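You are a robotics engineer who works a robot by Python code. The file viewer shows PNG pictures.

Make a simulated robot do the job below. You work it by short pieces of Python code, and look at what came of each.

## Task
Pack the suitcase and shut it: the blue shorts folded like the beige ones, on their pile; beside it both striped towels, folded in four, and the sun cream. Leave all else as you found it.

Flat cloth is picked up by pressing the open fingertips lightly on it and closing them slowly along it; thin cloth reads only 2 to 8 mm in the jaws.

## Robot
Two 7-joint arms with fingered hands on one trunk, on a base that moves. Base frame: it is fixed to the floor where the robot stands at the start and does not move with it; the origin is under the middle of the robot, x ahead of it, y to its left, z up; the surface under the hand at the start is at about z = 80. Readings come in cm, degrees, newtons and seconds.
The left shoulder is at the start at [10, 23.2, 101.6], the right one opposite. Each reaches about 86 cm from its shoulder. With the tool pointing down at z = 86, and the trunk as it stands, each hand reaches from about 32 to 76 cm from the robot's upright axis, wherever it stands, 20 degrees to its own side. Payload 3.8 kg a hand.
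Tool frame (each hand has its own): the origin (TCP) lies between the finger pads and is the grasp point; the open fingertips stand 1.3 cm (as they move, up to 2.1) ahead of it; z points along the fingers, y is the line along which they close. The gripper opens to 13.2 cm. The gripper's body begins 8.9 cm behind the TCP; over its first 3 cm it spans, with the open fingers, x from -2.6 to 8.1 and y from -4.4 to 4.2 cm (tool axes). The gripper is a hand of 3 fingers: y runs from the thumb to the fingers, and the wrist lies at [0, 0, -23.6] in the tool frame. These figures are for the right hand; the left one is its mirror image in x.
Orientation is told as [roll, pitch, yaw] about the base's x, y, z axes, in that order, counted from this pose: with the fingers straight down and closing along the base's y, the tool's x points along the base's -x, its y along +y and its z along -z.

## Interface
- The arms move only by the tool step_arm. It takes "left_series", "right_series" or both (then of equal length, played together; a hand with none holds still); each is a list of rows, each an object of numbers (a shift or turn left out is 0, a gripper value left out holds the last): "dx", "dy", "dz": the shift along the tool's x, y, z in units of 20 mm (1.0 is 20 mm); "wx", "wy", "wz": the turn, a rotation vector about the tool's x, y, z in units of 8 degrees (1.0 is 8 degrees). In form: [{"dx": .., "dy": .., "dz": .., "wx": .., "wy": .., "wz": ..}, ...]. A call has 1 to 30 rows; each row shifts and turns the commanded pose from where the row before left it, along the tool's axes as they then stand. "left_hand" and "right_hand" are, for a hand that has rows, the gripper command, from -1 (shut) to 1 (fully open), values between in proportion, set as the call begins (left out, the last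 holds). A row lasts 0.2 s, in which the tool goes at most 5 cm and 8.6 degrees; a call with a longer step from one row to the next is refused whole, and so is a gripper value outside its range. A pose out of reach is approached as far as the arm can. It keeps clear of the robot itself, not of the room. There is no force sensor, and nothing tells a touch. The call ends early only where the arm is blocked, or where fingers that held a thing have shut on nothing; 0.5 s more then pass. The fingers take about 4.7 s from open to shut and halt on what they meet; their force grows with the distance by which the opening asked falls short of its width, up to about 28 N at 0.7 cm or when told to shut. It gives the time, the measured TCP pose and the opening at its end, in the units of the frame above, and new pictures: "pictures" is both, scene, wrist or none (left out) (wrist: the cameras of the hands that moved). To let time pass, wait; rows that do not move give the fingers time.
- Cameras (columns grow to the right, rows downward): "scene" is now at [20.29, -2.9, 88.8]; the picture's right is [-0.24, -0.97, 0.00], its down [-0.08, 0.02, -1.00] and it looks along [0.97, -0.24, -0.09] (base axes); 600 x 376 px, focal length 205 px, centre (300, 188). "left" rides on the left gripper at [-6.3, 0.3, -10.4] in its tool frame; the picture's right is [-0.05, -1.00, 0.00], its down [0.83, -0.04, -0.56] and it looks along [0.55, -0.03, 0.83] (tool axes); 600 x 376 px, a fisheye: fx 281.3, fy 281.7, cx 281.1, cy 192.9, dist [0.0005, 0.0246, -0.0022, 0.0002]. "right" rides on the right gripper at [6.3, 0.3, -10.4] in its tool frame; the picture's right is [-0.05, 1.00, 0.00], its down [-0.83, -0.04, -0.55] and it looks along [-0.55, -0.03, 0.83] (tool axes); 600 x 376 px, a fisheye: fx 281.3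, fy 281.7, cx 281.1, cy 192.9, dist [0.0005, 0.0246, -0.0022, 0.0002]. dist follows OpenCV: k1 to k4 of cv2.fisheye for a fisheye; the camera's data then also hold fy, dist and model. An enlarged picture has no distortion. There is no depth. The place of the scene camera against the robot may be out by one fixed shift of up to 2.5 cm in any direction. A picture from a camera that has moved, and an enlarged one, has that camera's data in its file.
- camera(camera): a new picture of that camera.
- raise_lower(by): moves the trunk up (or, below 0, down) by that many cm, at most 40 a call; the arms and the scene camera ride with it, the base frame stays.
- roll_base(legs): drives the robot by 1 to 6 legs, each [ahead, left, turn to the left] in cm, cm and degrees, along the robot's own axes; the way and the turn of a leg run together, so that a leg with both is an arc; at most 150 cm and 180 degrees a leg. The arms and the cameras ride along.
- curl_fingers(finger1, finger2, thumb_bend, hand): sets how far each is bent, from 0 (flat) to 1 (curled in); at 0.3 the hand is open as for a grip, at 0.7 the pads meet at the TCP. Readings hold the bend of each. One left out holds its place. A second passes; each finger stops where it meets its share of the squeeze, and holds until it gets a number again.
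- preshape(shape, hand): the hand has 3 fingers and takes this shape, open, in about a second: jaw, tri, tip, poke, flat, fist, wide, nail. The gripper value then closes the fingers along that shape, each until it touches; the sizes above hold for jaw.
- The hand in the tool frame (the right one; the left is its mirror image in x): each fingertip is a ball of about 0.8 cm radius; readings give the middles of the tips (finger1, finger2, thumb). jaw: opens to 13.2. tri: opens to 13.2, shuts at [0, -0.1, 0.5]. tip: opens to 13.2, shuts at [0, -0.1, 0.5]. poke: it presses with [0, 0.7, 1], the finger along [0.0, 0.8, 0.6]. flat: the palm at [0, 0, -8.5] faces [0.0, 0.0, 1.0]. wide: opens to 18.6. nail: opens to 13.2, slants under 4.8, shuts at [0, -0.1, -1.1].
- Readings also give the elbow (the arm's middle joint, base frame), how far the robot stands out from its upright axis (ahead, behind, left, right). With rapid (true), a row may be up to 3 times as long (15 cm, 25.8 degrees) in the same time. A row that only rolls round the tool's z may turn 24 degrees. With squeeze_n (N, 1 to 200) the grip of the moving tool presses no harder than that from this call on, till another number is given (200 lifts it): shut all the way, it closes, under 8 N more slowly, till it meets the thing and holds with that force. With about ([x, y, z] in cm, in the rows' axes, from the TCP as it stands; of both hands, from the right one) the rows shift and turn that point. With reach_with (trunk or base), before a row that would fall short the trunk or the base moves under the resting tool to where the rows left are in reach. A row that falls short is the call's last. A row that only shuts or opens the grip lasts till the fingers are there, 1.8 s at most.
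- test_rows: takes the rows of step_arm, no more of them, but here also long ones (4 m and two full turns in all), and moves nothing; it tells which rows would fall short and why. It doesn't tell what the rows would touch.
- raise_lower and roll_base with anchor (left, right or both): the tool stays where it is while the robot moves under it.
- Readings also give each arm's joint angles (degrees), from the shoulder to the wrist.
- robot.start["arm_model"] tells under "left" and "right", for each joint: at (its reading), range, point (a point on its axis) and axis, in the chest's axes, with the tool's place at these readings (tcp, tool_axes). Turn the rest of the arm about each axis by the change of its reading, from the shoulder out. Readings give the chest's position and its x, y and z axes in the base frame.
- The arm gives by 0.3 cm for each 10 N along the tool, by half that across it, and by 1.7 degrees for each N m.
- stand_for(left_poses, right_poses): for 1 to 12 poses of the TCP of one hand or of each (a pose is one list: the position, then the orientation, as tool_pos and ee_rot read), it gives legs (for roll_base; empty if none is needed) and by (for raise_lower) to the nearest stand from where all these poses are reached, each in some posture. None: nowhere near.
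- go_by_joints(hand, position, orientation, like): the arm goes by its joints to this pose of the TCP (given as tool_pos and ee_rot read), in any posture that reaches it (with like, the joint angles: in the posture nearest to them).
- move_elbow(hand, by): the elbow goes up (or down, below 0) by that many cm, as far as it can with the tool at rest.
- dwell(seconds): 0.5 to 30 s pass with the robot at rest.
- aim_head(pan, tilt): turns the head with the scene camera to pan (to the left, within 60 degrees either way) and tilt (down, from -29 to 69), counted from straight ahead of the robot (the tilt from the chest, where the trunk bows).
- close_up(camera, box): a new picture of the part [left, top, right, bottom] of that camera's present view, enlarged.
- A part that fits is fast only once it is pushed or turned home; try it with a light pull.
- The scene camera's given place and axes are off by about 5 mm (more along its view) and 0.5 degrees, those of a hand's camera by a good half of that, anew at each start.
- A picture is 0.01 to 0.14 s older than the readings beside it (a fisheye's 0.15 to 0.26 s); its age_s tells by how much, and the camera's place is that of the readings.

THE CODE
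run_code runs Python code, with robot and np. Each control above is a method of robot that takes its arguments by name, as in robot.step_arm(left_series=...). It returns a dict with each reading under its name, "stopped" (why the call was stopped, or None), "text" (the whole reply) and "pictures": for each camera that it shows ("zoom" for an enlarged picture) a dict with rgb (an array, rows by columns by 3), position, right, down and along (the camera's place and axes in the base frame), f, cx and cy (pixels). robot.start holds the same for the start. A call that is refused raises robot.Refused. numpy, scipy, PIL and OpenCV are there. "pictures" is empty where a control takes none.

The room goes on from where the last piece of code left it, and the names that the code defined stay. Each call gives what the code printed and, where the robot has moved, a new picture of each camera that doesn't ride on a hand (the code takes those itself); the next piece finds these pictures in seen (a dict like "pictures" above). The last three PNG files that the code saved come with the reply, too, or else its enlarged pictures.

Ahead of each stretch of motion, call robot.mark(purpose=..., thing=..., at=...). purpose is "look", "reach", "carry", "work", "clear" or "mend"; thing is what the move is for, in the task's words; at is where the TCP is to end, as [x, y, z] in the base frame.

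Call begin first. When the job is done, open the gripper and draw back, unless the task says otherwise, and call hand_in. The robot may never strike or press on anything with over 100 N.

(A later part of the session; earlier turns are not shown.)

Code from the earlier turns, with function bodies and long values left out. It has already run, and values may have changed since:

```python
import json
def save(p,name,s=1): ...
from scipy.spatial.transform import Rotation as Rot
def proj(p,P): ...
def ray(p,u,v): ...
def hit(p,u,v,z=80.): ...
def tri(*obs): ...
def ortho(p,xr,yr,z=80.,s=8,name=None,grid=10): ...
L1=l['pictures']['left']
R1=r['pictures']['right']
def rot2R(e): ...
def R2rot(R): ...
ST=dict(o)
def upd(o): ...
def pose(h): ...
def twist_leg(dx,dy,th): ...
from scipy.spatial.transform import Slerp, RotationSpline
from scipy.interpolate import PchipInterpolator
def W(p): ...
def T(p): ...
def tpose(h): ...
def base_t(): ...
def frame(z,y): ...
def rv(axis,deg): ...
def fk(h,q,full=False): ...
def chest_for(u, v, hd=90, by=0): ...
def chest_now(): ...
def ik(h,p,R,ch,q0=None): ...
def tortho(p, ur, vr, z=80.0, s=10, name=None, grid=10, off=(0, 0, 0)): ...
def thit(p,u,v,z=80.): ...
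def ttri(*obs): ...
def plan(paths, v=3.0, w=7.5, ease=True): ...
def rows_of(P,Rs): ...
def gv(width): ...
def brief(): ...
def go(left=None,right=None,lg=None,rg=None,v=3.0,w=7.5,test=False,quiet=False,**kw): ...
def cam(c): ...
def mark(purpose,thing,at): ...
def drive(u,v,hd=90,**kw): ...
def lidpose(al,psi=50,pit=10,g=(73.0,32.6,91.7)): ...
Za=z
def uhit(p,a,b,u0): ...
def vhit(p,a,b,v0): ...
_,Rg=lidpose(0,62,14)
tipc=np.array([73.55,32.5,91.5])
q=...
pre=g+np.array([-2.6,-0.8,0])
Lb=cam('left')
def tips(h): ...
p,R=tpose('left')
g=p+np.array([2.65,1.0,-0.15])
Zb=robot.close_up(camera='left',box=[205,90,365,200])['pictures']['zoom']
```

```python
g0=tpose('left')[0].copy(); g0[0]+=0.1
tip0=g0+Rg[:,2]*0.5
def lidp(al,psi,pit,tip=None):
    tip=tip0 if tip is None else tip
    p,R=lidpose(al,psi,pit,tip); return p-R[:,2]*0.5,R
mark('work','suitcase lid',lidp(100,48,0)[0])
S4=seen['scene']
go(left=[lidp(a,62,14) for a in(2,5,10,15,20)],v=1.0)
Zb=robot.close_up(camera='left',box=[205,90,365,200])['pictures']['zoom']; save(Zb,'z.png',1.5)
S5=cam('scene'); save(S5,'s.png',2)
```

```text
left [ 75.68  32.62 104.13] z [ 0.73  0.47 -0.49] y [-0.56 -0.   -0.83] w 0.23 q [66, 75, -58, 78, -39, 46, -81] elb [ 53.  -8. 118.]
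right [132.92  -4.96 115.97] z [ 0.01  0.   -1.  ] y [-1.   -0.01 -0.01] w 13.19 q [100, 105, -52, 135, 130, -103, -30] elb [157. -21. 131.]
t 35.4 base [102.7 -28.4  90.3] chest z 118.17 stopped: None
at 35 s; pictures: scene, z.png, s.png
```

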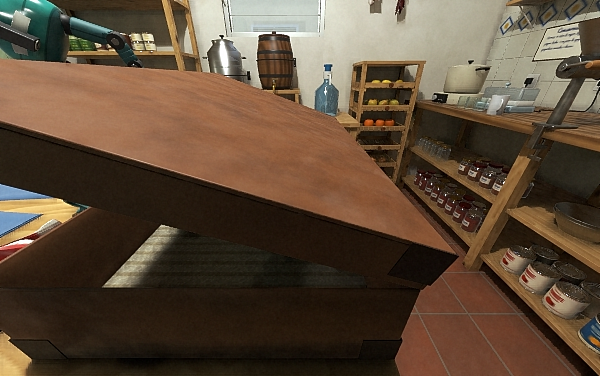

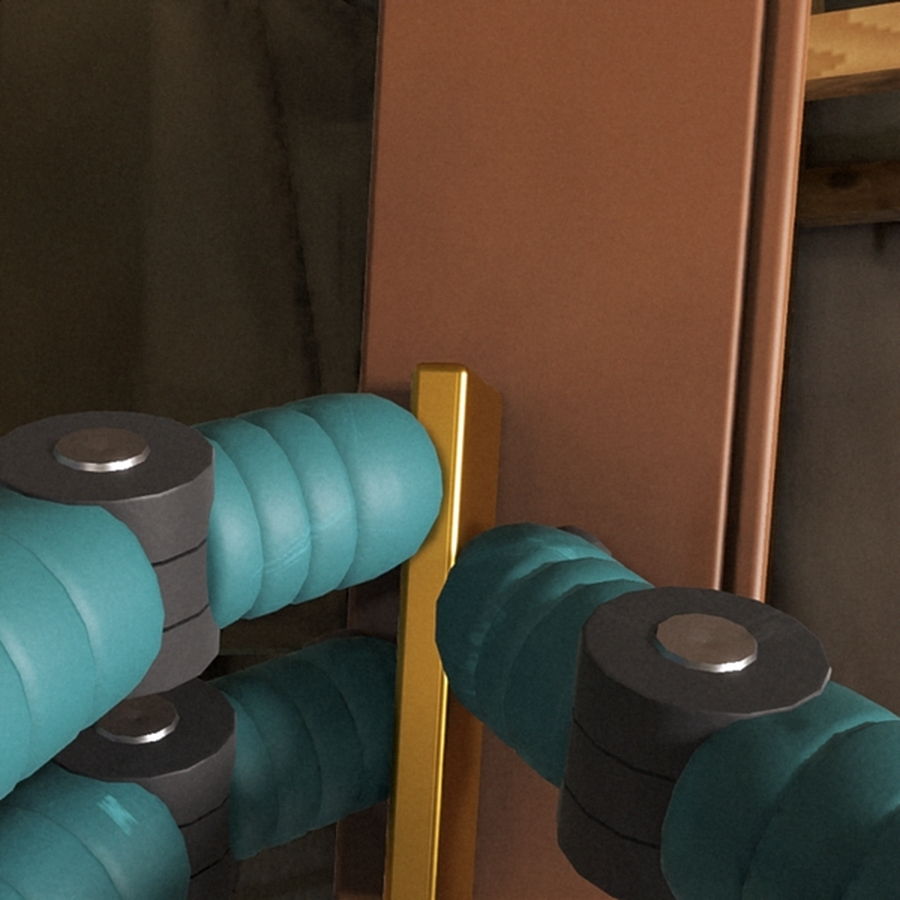

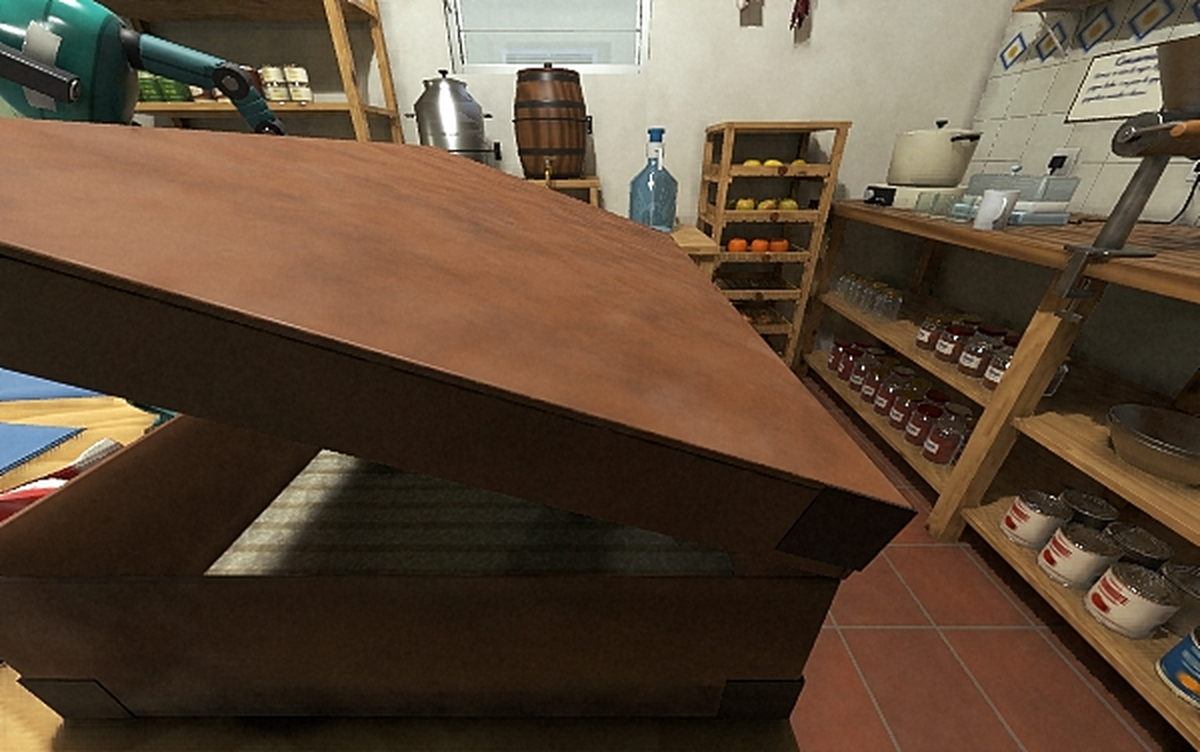

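```python
q=None
for al,psi in((40,60),(60,57),(80,53),(90,50),(100,46),(105,44)):
    q,e=ik('left',*lidp(al,psi,14),chest_now(),q); print(al,q.round(),round(e,2))
wl=[lidp(a,np.interp(a,[20,60,88],[62,58,51]),14) for a in(28,36,44,52,60,68,76,82,88)]
r=go(left=wl,v=2.2,test=True)
if 'every row is in reach' in r['text']:
    go(left=wl,v=2.2)
    Zb=robot.close_up(camera='left',box=[205,90,365,200])['pictures']['zoom']; save(Zb,'z.png',1.5)
    S5=cam('scene'); save(S5,'s.png',2)
```

```text
40 [ 93.  74. -68.  88. -70.  54. -46.] 0.0
60 [116.  56. -76.  81. -85.  72. -32.] 0.0
80 [130.  27. -83.  56. -91.  85. -35.] 0.0
90 [134.   7. -87.  30. -94.  88. -46.] 0.0
100 [135. -10. -92.  11. -98.  86. -54.] 2.37
105 [ 135.  -14.  -94.   11. -100.   85.  -54.] 3.93
22 rows; every row is in reach
left fingertips at the last pose, as now bent (base frame): [[148.8, -22.4, 128.2], [148.6, -24.3, 126.7], [150.3, -23.6, 127.2]]
!! left off by 1.14
left [109.93  32.36 128.66] z [-0.17  0.64 -0.75] y [-0.98 -0.01  0.21] w 0.38 q [134, 12, -88, 36, -92, 88, -44] elb [ 92.  -1. 137.]
right [132.92  -5.   115.94] z [ 0.01  0.   -1.  ] y [-1.   -0.01 -0.01] w 13.19 q [100, 105, -52, 135, 130, -103, -30] elb [157. -21. 131.]
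t 40.4 base [102.7 -28.4  90.3] chest z 118.21 stopped: None
at 40 s; pictures: scene, z.png, s.png
```

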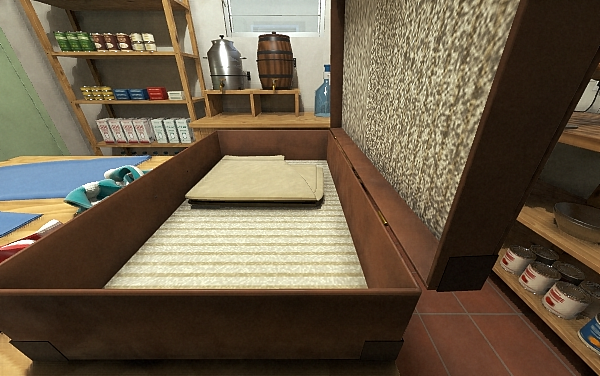

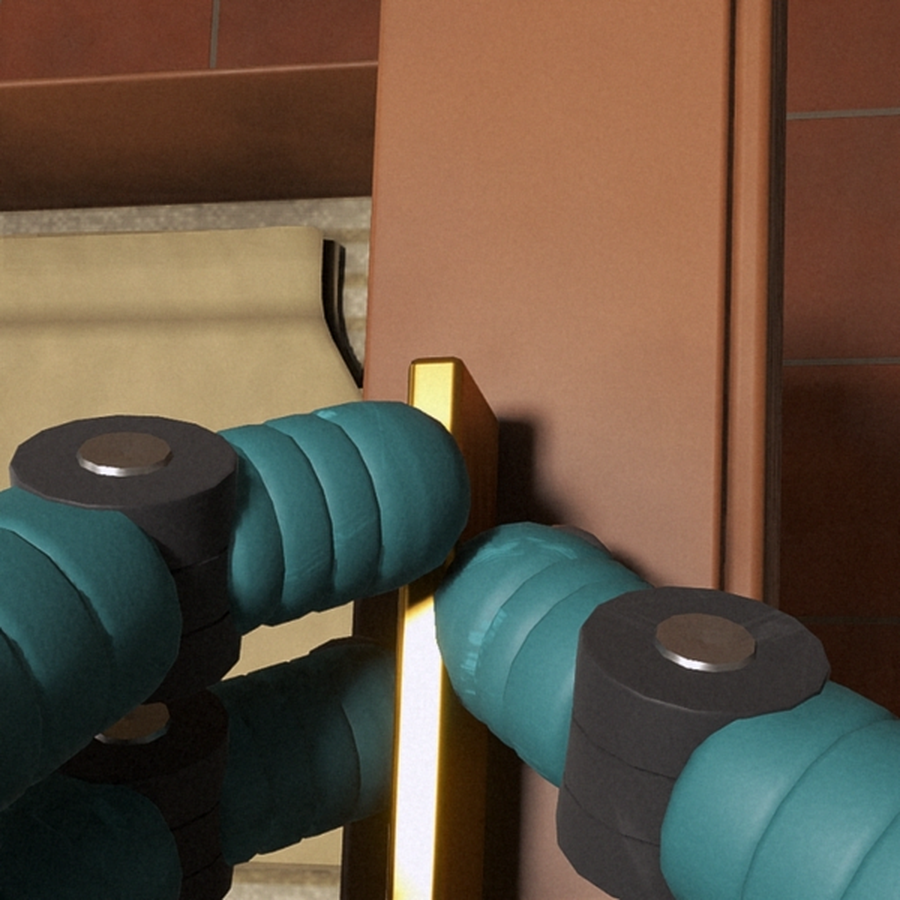

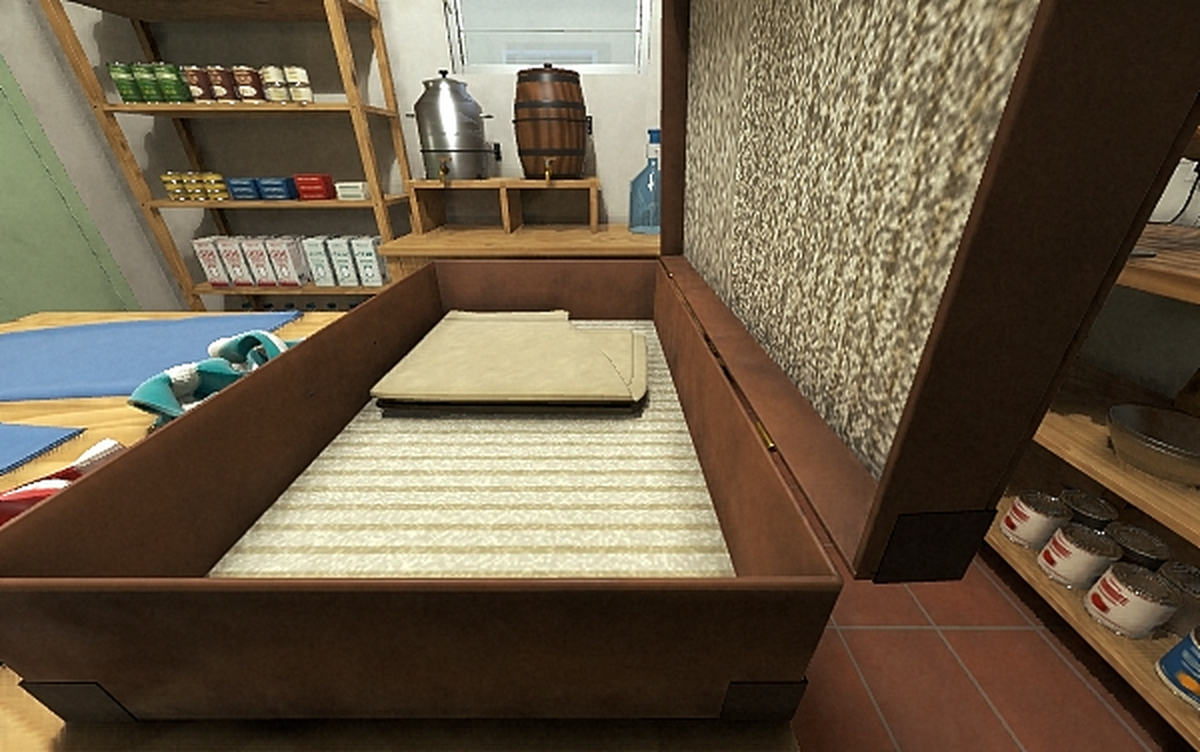

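```python
print(lidp(88,51,14)[0],tpose('left')[0]); print(tips('left').round(2))
print(robot.test_rows(left_series=[{}])['text'])
Lc=cam('left'); save(Lc,'l.png',2)
Zs=robot.close_up(camera='scene',box=[170,135,340,225])['pictures']['zoom']; save(Zs,'z.png',2)
Rc=cam('right'); save(Rc,'r.png',2)
```

```text
[110.20222264  32.43418145 127.5525124 ] [109.92843023  32.35617292 128.66      ]
[[148.67 -22.24 129.24]
 [148.24 -24.09 127.81]
 [149.9  -23.22 128.32]]
every row is in reach
left fingertips at the last pose, as now bent (base frame): [[149.2, -22.5, 128.3], [148.6, -24.3, 126.8], [150.3, -23.6, 127.2]]
at 40 s; pictures: scene, l.png, z.png, r.png
```

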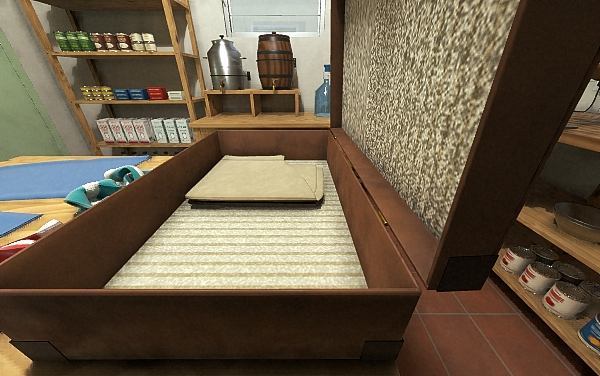

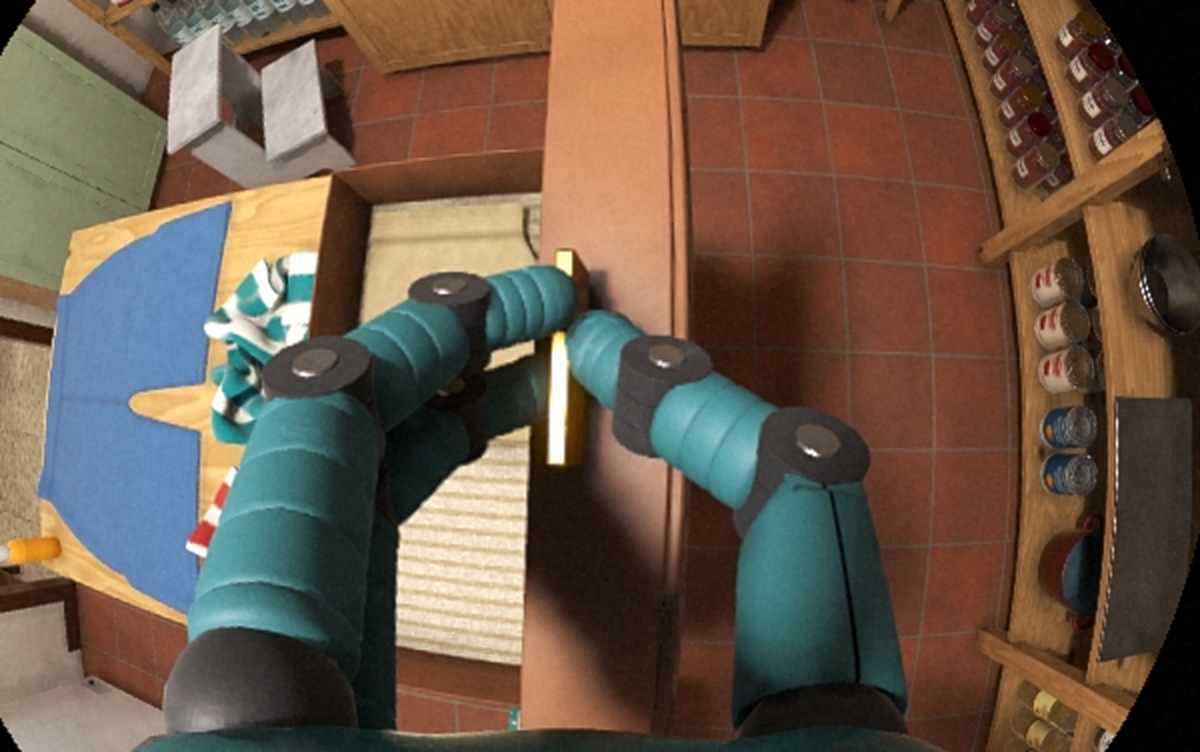

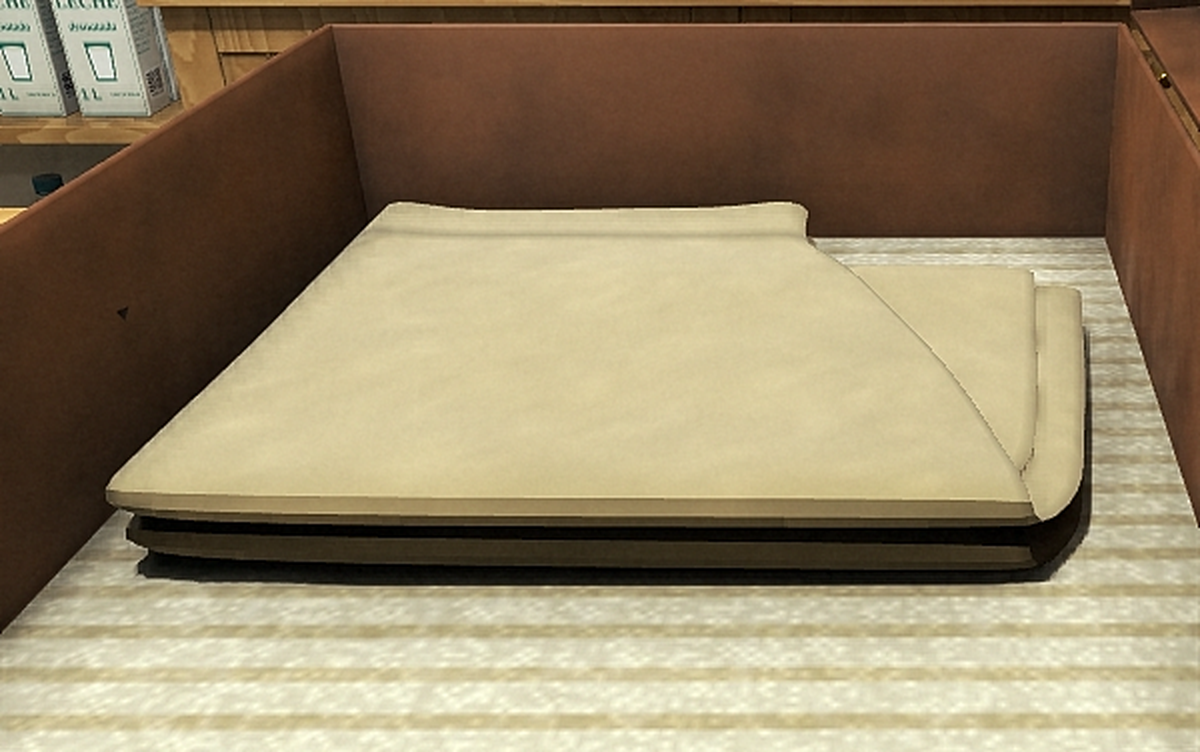

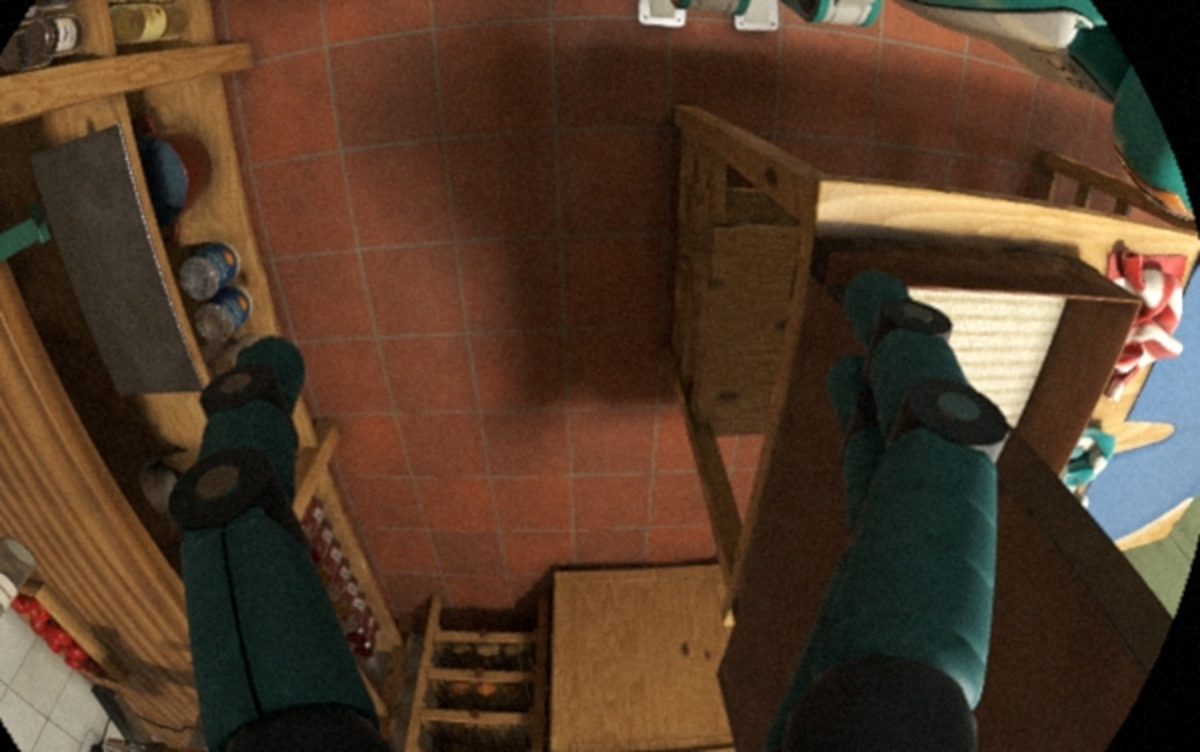

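```python
import re
def cmdpose(h):
    # commanded pose, told by the fingertips of a row of zeros
    p,R=tpose(h)
    t=robot.test_rows(**{h+'_series':[{}]})['text']
    m=re.search(r'base frame\): (\[\[.*\]\])',t); F=T(np.array(json.loads(m.group(1))))
    G=T(tips(h)); return p+(F-G).mean(0),R
CMD={'left':lidp(88,51,14)}
def start_pose(h):
    p,R=tpose(h); c=cmdpose(h)
    if h in CMD and np.linalg.norm(CMD[h][0]-c[0])<0.35 and np.degrees(Rot.from_matrix(CMD[h][1].T@R).magnitude())<4: return CMD[h]
    return c if np.linalg.norm(c[0]-p)>0.25 else (p,R)
def plan(paths,v=3.0,w=7.5,ease=True):
    hs=list(paths); K=len(paths[hs[0]])
    full={h:[start_pose(h)]+[(np.array(p,float),R) for p,R in paths[h]] for h in hs}
    vs=np.broadcast_to(v,K)
    dur=[max(max(np.linalg.norm(full[h][k+1][0]-full[h][k][0])/vs[k],np.degrees(Rot.from_matrix(full[h][k][1].T@full[h][k+1][1]).magnitude())/w) for h in hs)+1e-3 for k in range(K)]
    t=np.r_[0,np.cumsum(dur)]
    fp={h:PchipInterpolator(t,np.array([a for a,_ in full[h]])) for h in hs}
    fr={h:Slerp(t,Rot.from_matrix(np.array([b for _,b in full[h]]))) for h in hs}
    n=max(1,int(np.ceil(t[-1])))
    while True:
        wts=np.ones(n+(1 if ease and n>2 else 0))
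        if ease and n>2: wts[0]=0.55; wts[-1]=0.45
        ts=np.clip(np.r_[0,np.cumsum(wts)]/wts.sum()*t[-1],0,t[-1])
        out={h:(fp[h](ts),fr[h](ts).as_matrix()) for h in hs}
        if all(np.linalg.norm(np.diff(out[h][0],axis=0),axis=1).max()<4.9 for h in hs): return out
        n+=1
_go=go
def go(left=None,right=None,test=False,**kw):
    o=_go(left=left,right=right,test=test,**kw)
    if not test:
        for h,p in(('left',left),('right',right)):
            if p: CMD[h]=(np.array(p[-1][0],float),p[-1][1])
    return o
print(start_pose('left')[0])
p,R=CMD['left']; go(left=[(p+[0,0,1.05],R)],v=0.6)
drive(113,-28.4,anchor='left'); brief()
```

```text
[110.37832462  32.10799125 127.63722538]
left [110.21  32.35 128.71] z [-0.16  0.62 -0.77] y [-0.98  0.    0.21] w 0.34 q [134, 9, -87, 30, -91, 88, -47] elb [ 93.  -1. 137.]
right [133.01  -5.05 116.02] z [ 0.  0. -1.] y [-1.   -0.01 -0.  ] w 13.19 q [100, 105, -52, 135, 131, -103, -30] elb [157. -21. 131.]
t 41.1 base [102.7 -28.4  90.3] chest z 118.17 stopped: None
drive: [113.3 -28.4  89.8] None head pan, tilt: [0.1, 28.0]
left [110.36  32.36 128.73] z [-0.16  0.62 -0.77] y [-0.98  0.01  0.21] w 0.29 q [133, 33, -90, 62, -91, 86, -39] elb [ 91.   0. 140.]
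right [143.53  -5.21 116.  ] z [ 0.  0. -1.] y [-1. -0. -0.] w 13.19 q [100, 105, -52, 135, 130, -103, -30] elb [167. -21. 131.]
t 43.9 base [113.3 -28.4  89.8] chest z 118.17 stopped: None
at 44 s; pictures: scene
```

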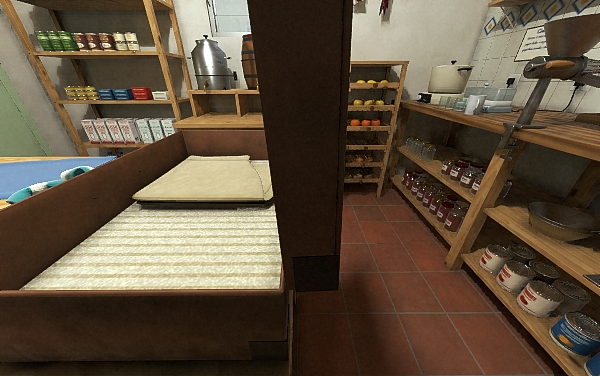

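```python
HINGE=np.array([110.9,32.3,91.05])
p88,R88=start_pose('left')
def arc(d,lag=0): return HINGE+rv([0,1,0],d)@(p88-HINGE), rv([0,1,0],d-lag)@R88
go(left=[arc(3,1),arc(7,2)],lg=gv(2.4),v=0.8)
Zb=robot.close_up(camera='left',box=[205,90,365,200])['pictures']['zoom']; save(Zb,'z.png',1.2)
```

```text
left [115.04  32.26 128.63] z [-0.22  0.62 -0.75] y [-0.96  0.01  0.29] w 2.54 q [134, 22, -91, 50, -92, 89, -43] elb [ 97.  -0. 139.]
right [143.61  -5.21 115.98] z [ 0.  0. -1.] y [-1. -0. -0.] w 13.19 q [100, 105, -52, 135, 130, -103, -30] elb [167. -21. 131.]
t 45.5 base [113.4 -28.4  89.8] chest z 118.19 stopped: None
at 46 s; pictures: scene, z.png
```

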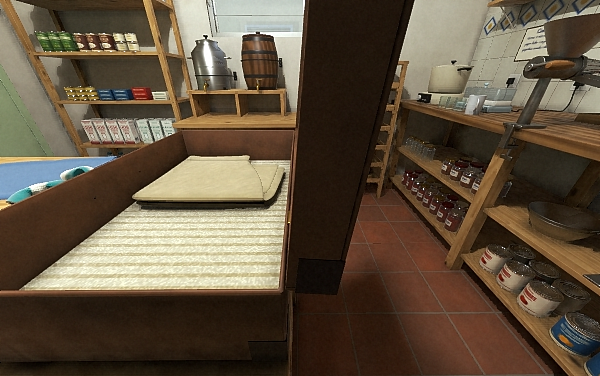

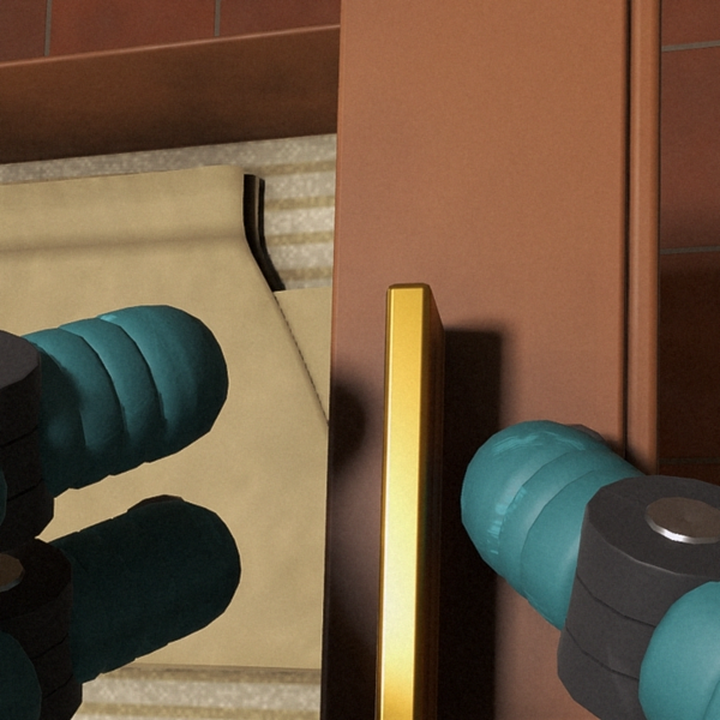

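```python
p,R=arc(9,4); go(left=[(p+[0,0,0.15],R)],v=0.8)
Zb=robot.close_up(camera='left',box=[205,90,365,200])['pictures']['zoom']; save(Zb,'z.png',1.2)
```

```text
left [116.3   32.34 128.48] z [-0.23  0.62 -0.75] y [-0.96  0.01  0.3 ] w 2.32 q [134, 19, -91, 46, -91, 90, -44] elb [ 99.  -0. 139.]
right [143.58  -5.21 115.99] z [ 0.  0. -1.] y [-1. -0. -0.] w 13.19 q [100, 105, -52, 135, 131, -103, -30] elb [167. -21. 131.]
t 46.4 base [113.3 -28.4  89.8] chest z 118.18 stopped: None
at 46 s; pictures: scene, z.png
```

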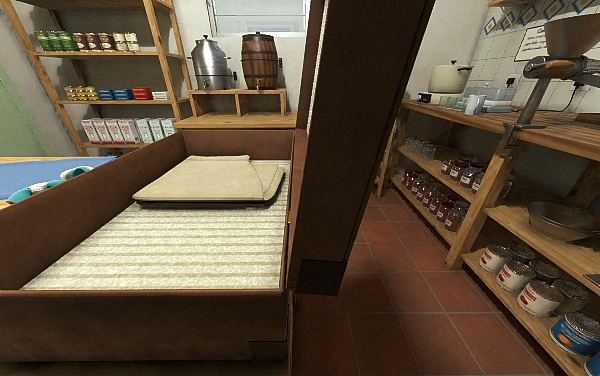

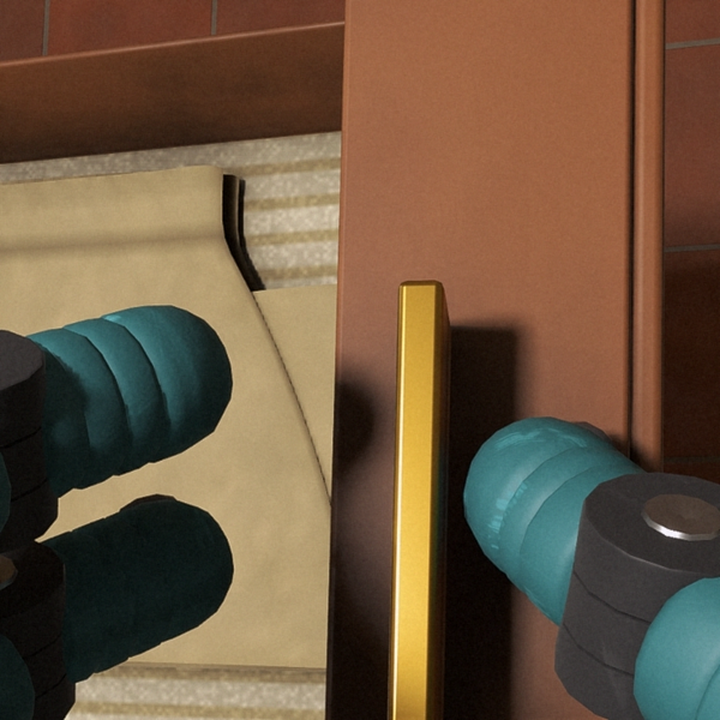

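```python
p,R=arc(14,7); R=rv([1,0,0],3)@R
go(left=[(p+[0,0,0.15],R)],v=0.8)
Zb=robot.close_up(camera='left',box=[205,90,365,200])['pictures']['zoom']; save(Zb,'z.png',1.2)
```

```text
left [119.49  32.25 127.87] z [-0.25  0.66 -0.71] y [-0.94 -0.01  0.33] w 2.39 q [135, 12, -92, 41, -94, 89, -44] elb [102.  -1. 138.]
right [143.59  -5.2  116.  ] z [ 0.  0. -1.] y [-1. -0. -0.] w 13.19 q [100, 105, -52, 135, 130, -103, -30] elb [167. -21. 131.]
t 48.0 base [113.3 -28.4  89.8] chest z 118.18 stopped: None
at 48 s; pictures: scene, z.png
```

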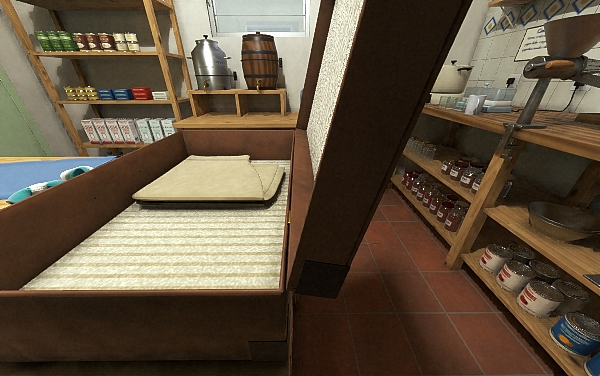

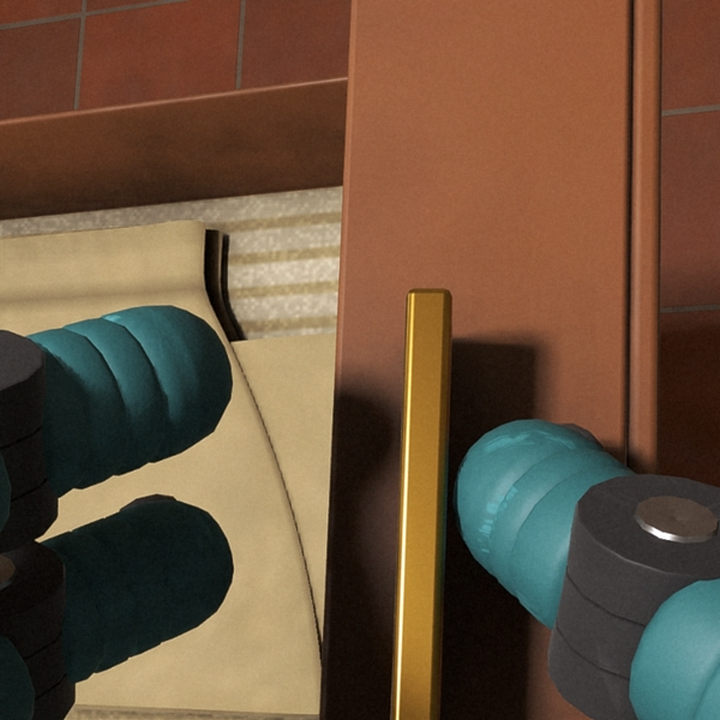

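```python
p,R=arc(18,10); R=rv([1,0,0],7)@R
go(left=[(p+[0,0,0.2],R)],v=0.8)
Zb=robot.close_up(camera='left',box=[205,90,365,200])['pictures']['zoom']; save(Zb,'z.png',1.2)
```

```text
left [121.86  32.21 127.35] z [-0.26  0.71 -0.65] y [-0.94 -0.03  0.35] w 2.48 q [135, 9, -94, 40, -96, 87, -40] elb [104.  -2. 137.]
right [143.5   -5.25 116.  ] z [ 0.01  0.   -1.  ] y [-1.   -0.   -0.01] w 13.19 q [100, 105, -52, 135, 130, -103, -30] elb [167. -21. 131.]
t 49.5 base [113.3 -28.4  89.8] chest z 118.17 stopped: None
at 49 s; pictures: scene, z.png
```

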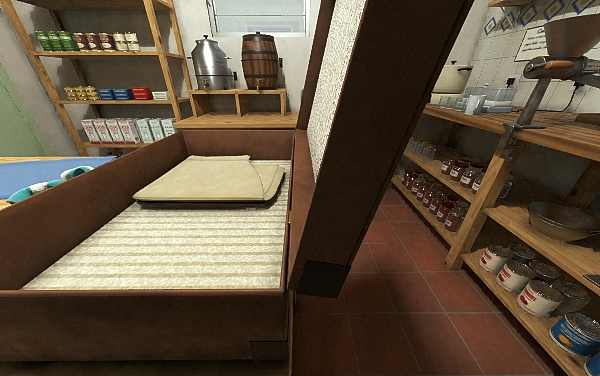

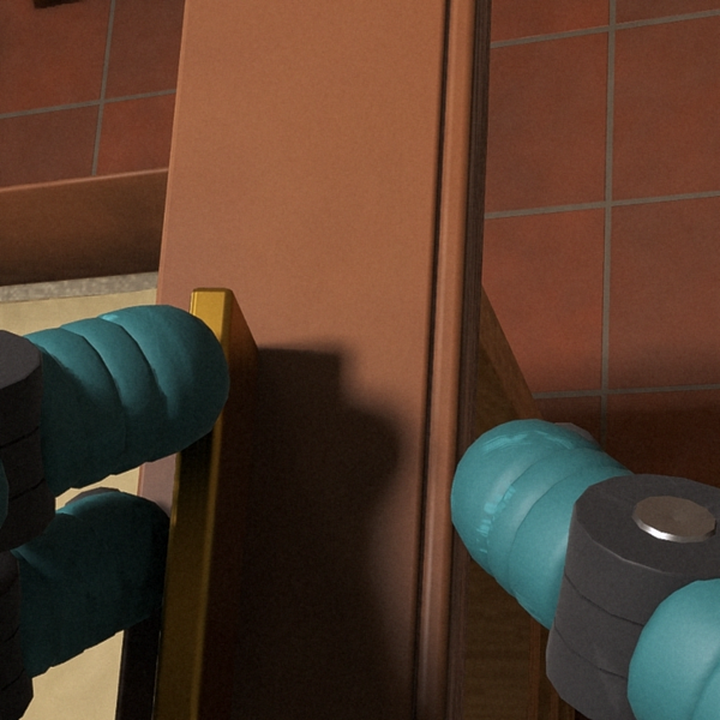

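```python
p,R=start_pose('left')
Rv=frame([0,0.5,-0.866],[-1,0,0])
mark('clear','suitcase lid',(92,24,122))
go(left=[(p+[-0.6,-1,2.5],R),(p+[-5,-3,5.5],R),((104,27,130),Rv),((92,26,118),Rv)],lg=gv(9),v=[1.5,2.5,3,3])
Ld=cam('left'); save(Ld,'l.png',2)
tortho(Ld,(65,120),(0,68),z=83,s=14,name='o.png',grid=5);
```

```text
left [ 92.08  25.96 118.18] z [ 0.    0.49 -0.87] y [-1.    0.01  0.01] w 8.86 q [118, 72, -86, 100, -87, 78, -35] elb [ 70.  -5. 135.]
right [143.58  -5.22 115.97] z [ 0.  0. -1.] y [-1. -0. -0.] w 13.19 q [100, 105, -52, 135, 130, -103, -30] elb [167. -22. 131.]
t 53.1 base [113.4 -28.4  89.8] chest z 118.21 stopped: None
at 53 s; pictures: scene, l.png, o.png
```

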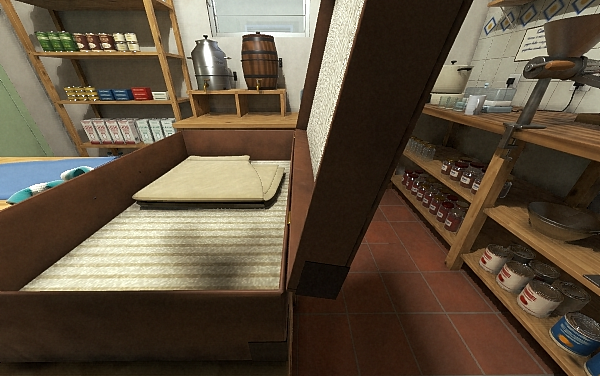

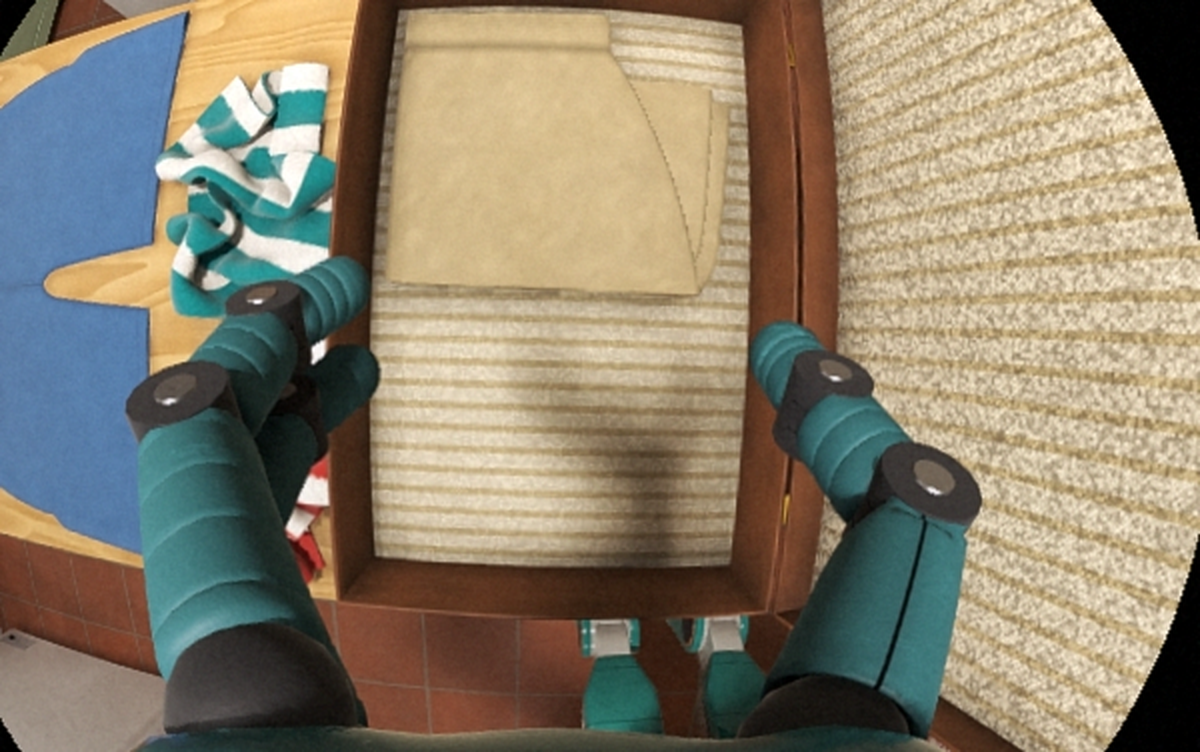

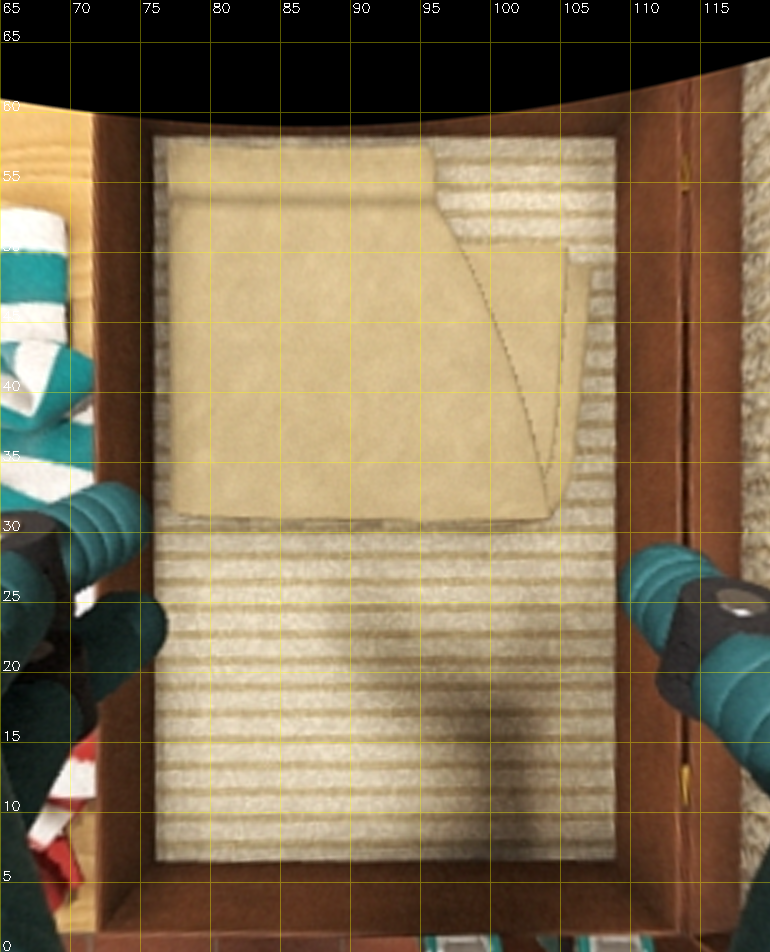

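```python
Zp=robot.close_up(camera='left',box=[185,0,385,160])['pictures']['zoom']; save(Zp,'z.png',1.8); print(Zp['rgb'].shape)
Zs2=robot.close_up(camera='scene',box=[215,145,300,215])['pictures']['zoom']; save(Zs2,'z2.png',1.8)
print(ttri((Ld,386/2,282/2),(Zs,106/2,492/2)),ttri((Ld,698/2,293/2),(Zs,1032/2,502/2)),ttri((Ld,608/2,16/2),(Zs,805/2,205/2)))
print('floor corner',ttri((Ld,744/2,24/2),(Zs,1105/2,237/2)))
print('rim',ttri((Ld,336/2,599/2),(Rc,1142/2,302/2)))
tortho(R1,(-5,80),(-5,70),z=80.4,s=12,name='o.png',grid=5);
```

```text
(600, 600, 3)
(array([77.96, 31.34, 83.52]), [0.49, 0.49]) (array([105.32,  31.18,  83.04]), [1.02, 1.02]) (array([96.79, 57.39, 83.34]), [0.86, 0.86])
floor corner (array([111.03,  60.07,  80.72]), [0.87, 0.87])
rim (array([74.53,  4.84, 90.25]), [0.49, 0.49])
at 53 s; pictures: z.png, z2.png, o.png
```

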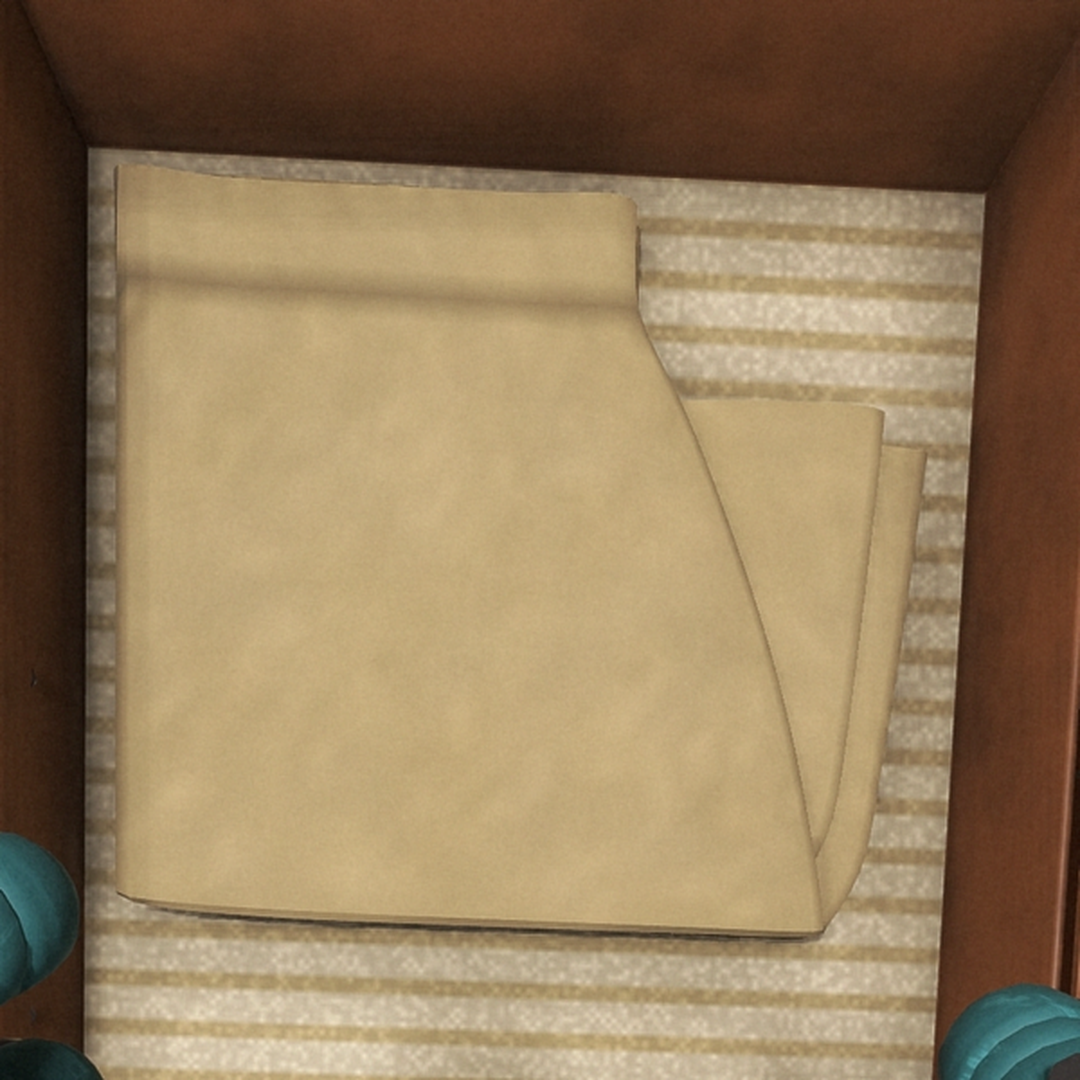

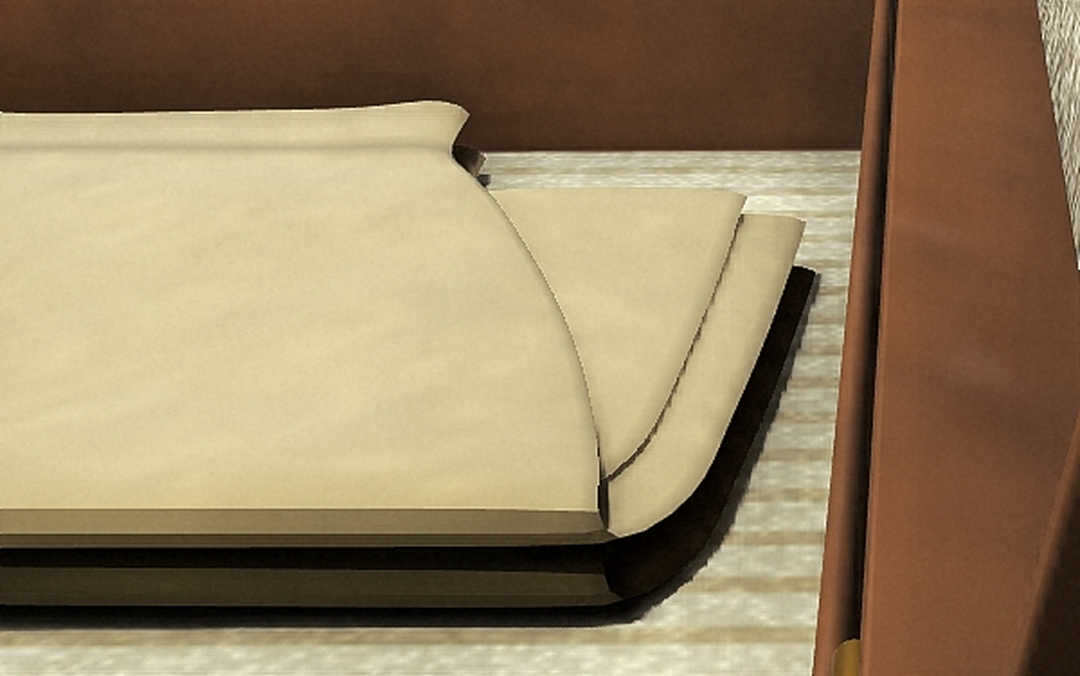

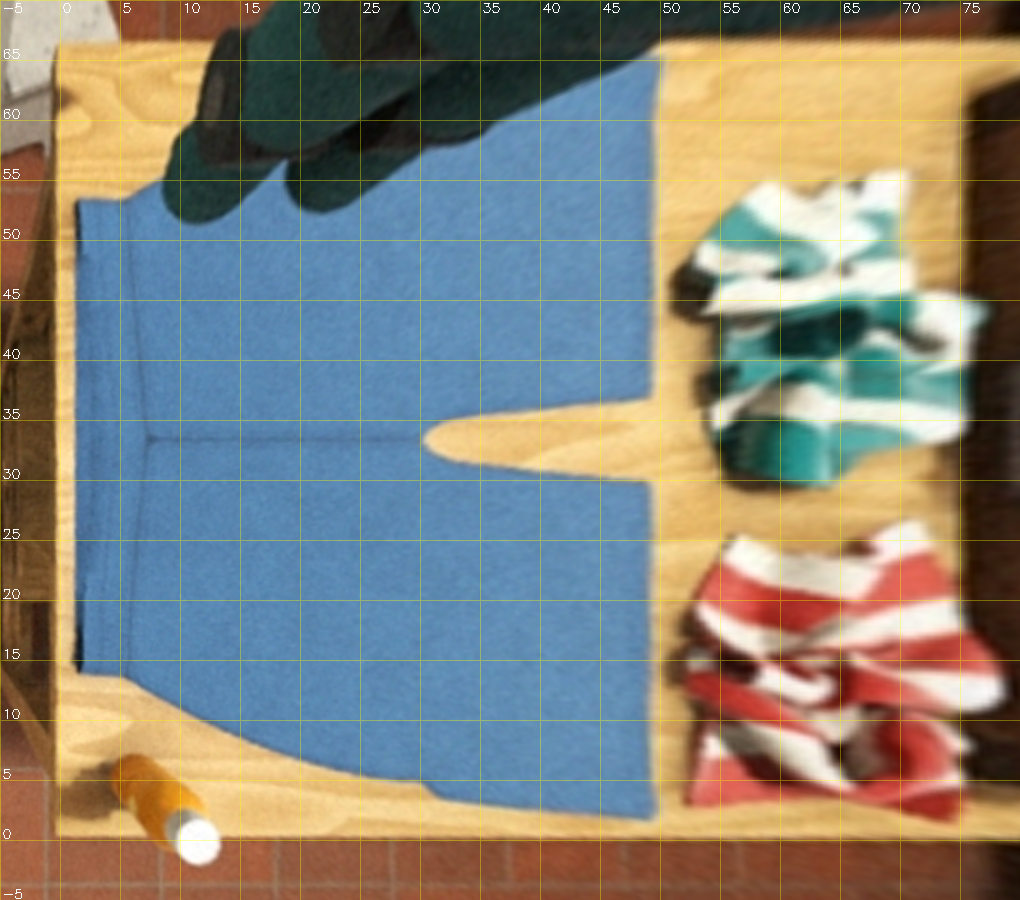

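```python
print('bottle top',ttri((R1,351/2,269/2),(L1,1100/2,245/2)))
def down(tilt=0,yaw=0,y=(0,-1,0)):
    # tool down, closing along y, then tilted forward (+v) by tilt
    return rv([0,0,1],yaw)@rv([1,0,0],tilt)@frame([0,0,-1],y)
for (ur,vr,hd,by) in((25,-28,105,5),(22,-27,105,5),(22,-27,105,0)):
    ch=chest_for(ur,vr,hd,by); print(ur,vr,hd,by)
    q=[112,46,-63,86,-70,109,-20]
    for p,t in(((3.6,15.8,81.3),0),((3.6,10.5,97),15),((3.6,38,84),22)):
        q,e=ik('left',p,down(t),ch,q); print(' L',p,q.round(),round(e,2))
    q=[100,77,-49,108,118,-115,-27]
    for p,t in(((46.8,3.9,81.3),0),((46.8,4.5,106),15),((46.8,50,84),25)):
        q,e=ik('right',p,down(t),ch,q); print(' R',p,q.round(),round(e,2))
    q,e=ik('right',(27.5,45,81.8),down(0,0,(-1,0,0)),ch,[100,77,-49,108,118,-115,-27]); print(' R2',q.round(),round(e,2))
    q,e=ik('left',(27.5,22.5,81.8),down(0,0,(-1,0,0)),ch,[112,46,-63,86,-70,109,-20]); print(' L2',q.round(),round(e,2))
```

```text
bottle top (array([ 6.74,  4.81, 92.47]), [0.3, 0.3])
25 -28 105 5
 L (3.6, 15.8, 81.3) [  85.   44.  -72.   95. -100.   85.   53.] 0.0
 L (3.6, 10.5, 97) [ 94.  59. -61. 124. -96.  91.  70.] 0.0
 L (3.6, 38, 84) [  94.   24.  -71.   47. -108.   65.   30.] 0.0
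 R (46.8, 3.9, 81.3) [  15.   57.   -6.  142.   65. -113. -112.] 1.41
 R (46.8, 4.5, 106) [ -38.  109.   89.  142.  115.  -93. -101.] 1.14
 R (46.8, 50, 84) [ -64.  145.   50.   77.  102.  -30. -136.] 9.68
 R2 [ 94.  22. -59.  11.  75. -80. -67.] 2.68
 L2 [102.   2. -80.  48. -92.  81. -37.] 0.0
22 -27 105 5
 L (3.6, 15.8, 81.3) [  85.   41.  -72.   97. -101.   86.   58.] 0.0
 L (3.6, 10.5, 97) [ 95.  55. -61. 125. -97.  93.  76.] 0.0
 L (3.6, 38, 84) [  94.   23.  -72.   51. -110.   66.   36.] 0.0
 R (46.8, 3.9, 81.3) [   6.   64.   -0.  142.   68. -105. -116.] 1.89
 R (46.8, 4.5, 106) [ -38.  102.   90.  142.  116.  -97. -107.] 1.75
 R (46.8, 50, 84) [ -64.  145.   48.   75.  106.  -29. -140.] 8.04
 R2 [ 94.  24. -61.  11.  78. -82. -70.] 1.28
 L2 [104.  -3. -81.  45. -91.  81. -36.] 0.0
22 -27 105 0
 L (3.6, 15.8, 81.3) [  77.   35.  -76.   88. -104.   80.   53.] 0.0
 L (3.6, 10.5, 97) [  84.   51.  -67.  122. -105.   88.   73.] 0.0
 L (3.6, 38, 84) [  86.   10.  -71.   30. -108.   59.   24.] 0.01
 R (46.8, 3.9, 81.3) [ 54.  92. -82. 141.  62. -62. -96.] 0.0
 R (46.8, 4.5, 106) [  27.  145.  -13.  142.  127.  -52. -129.] 4.01
 R (46.8, 50, 84) [ -64.  145.   37.   84.  103.  -20. -133.] 14.66
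 R2 [ 84.  21. -74.  11.  90. -73. -69.] 3.69
 L2 [ 94. -16. -83.  20. -89.  76. -51.] 0.01
at 53 s; pictures: none, as the robot has not moved
```

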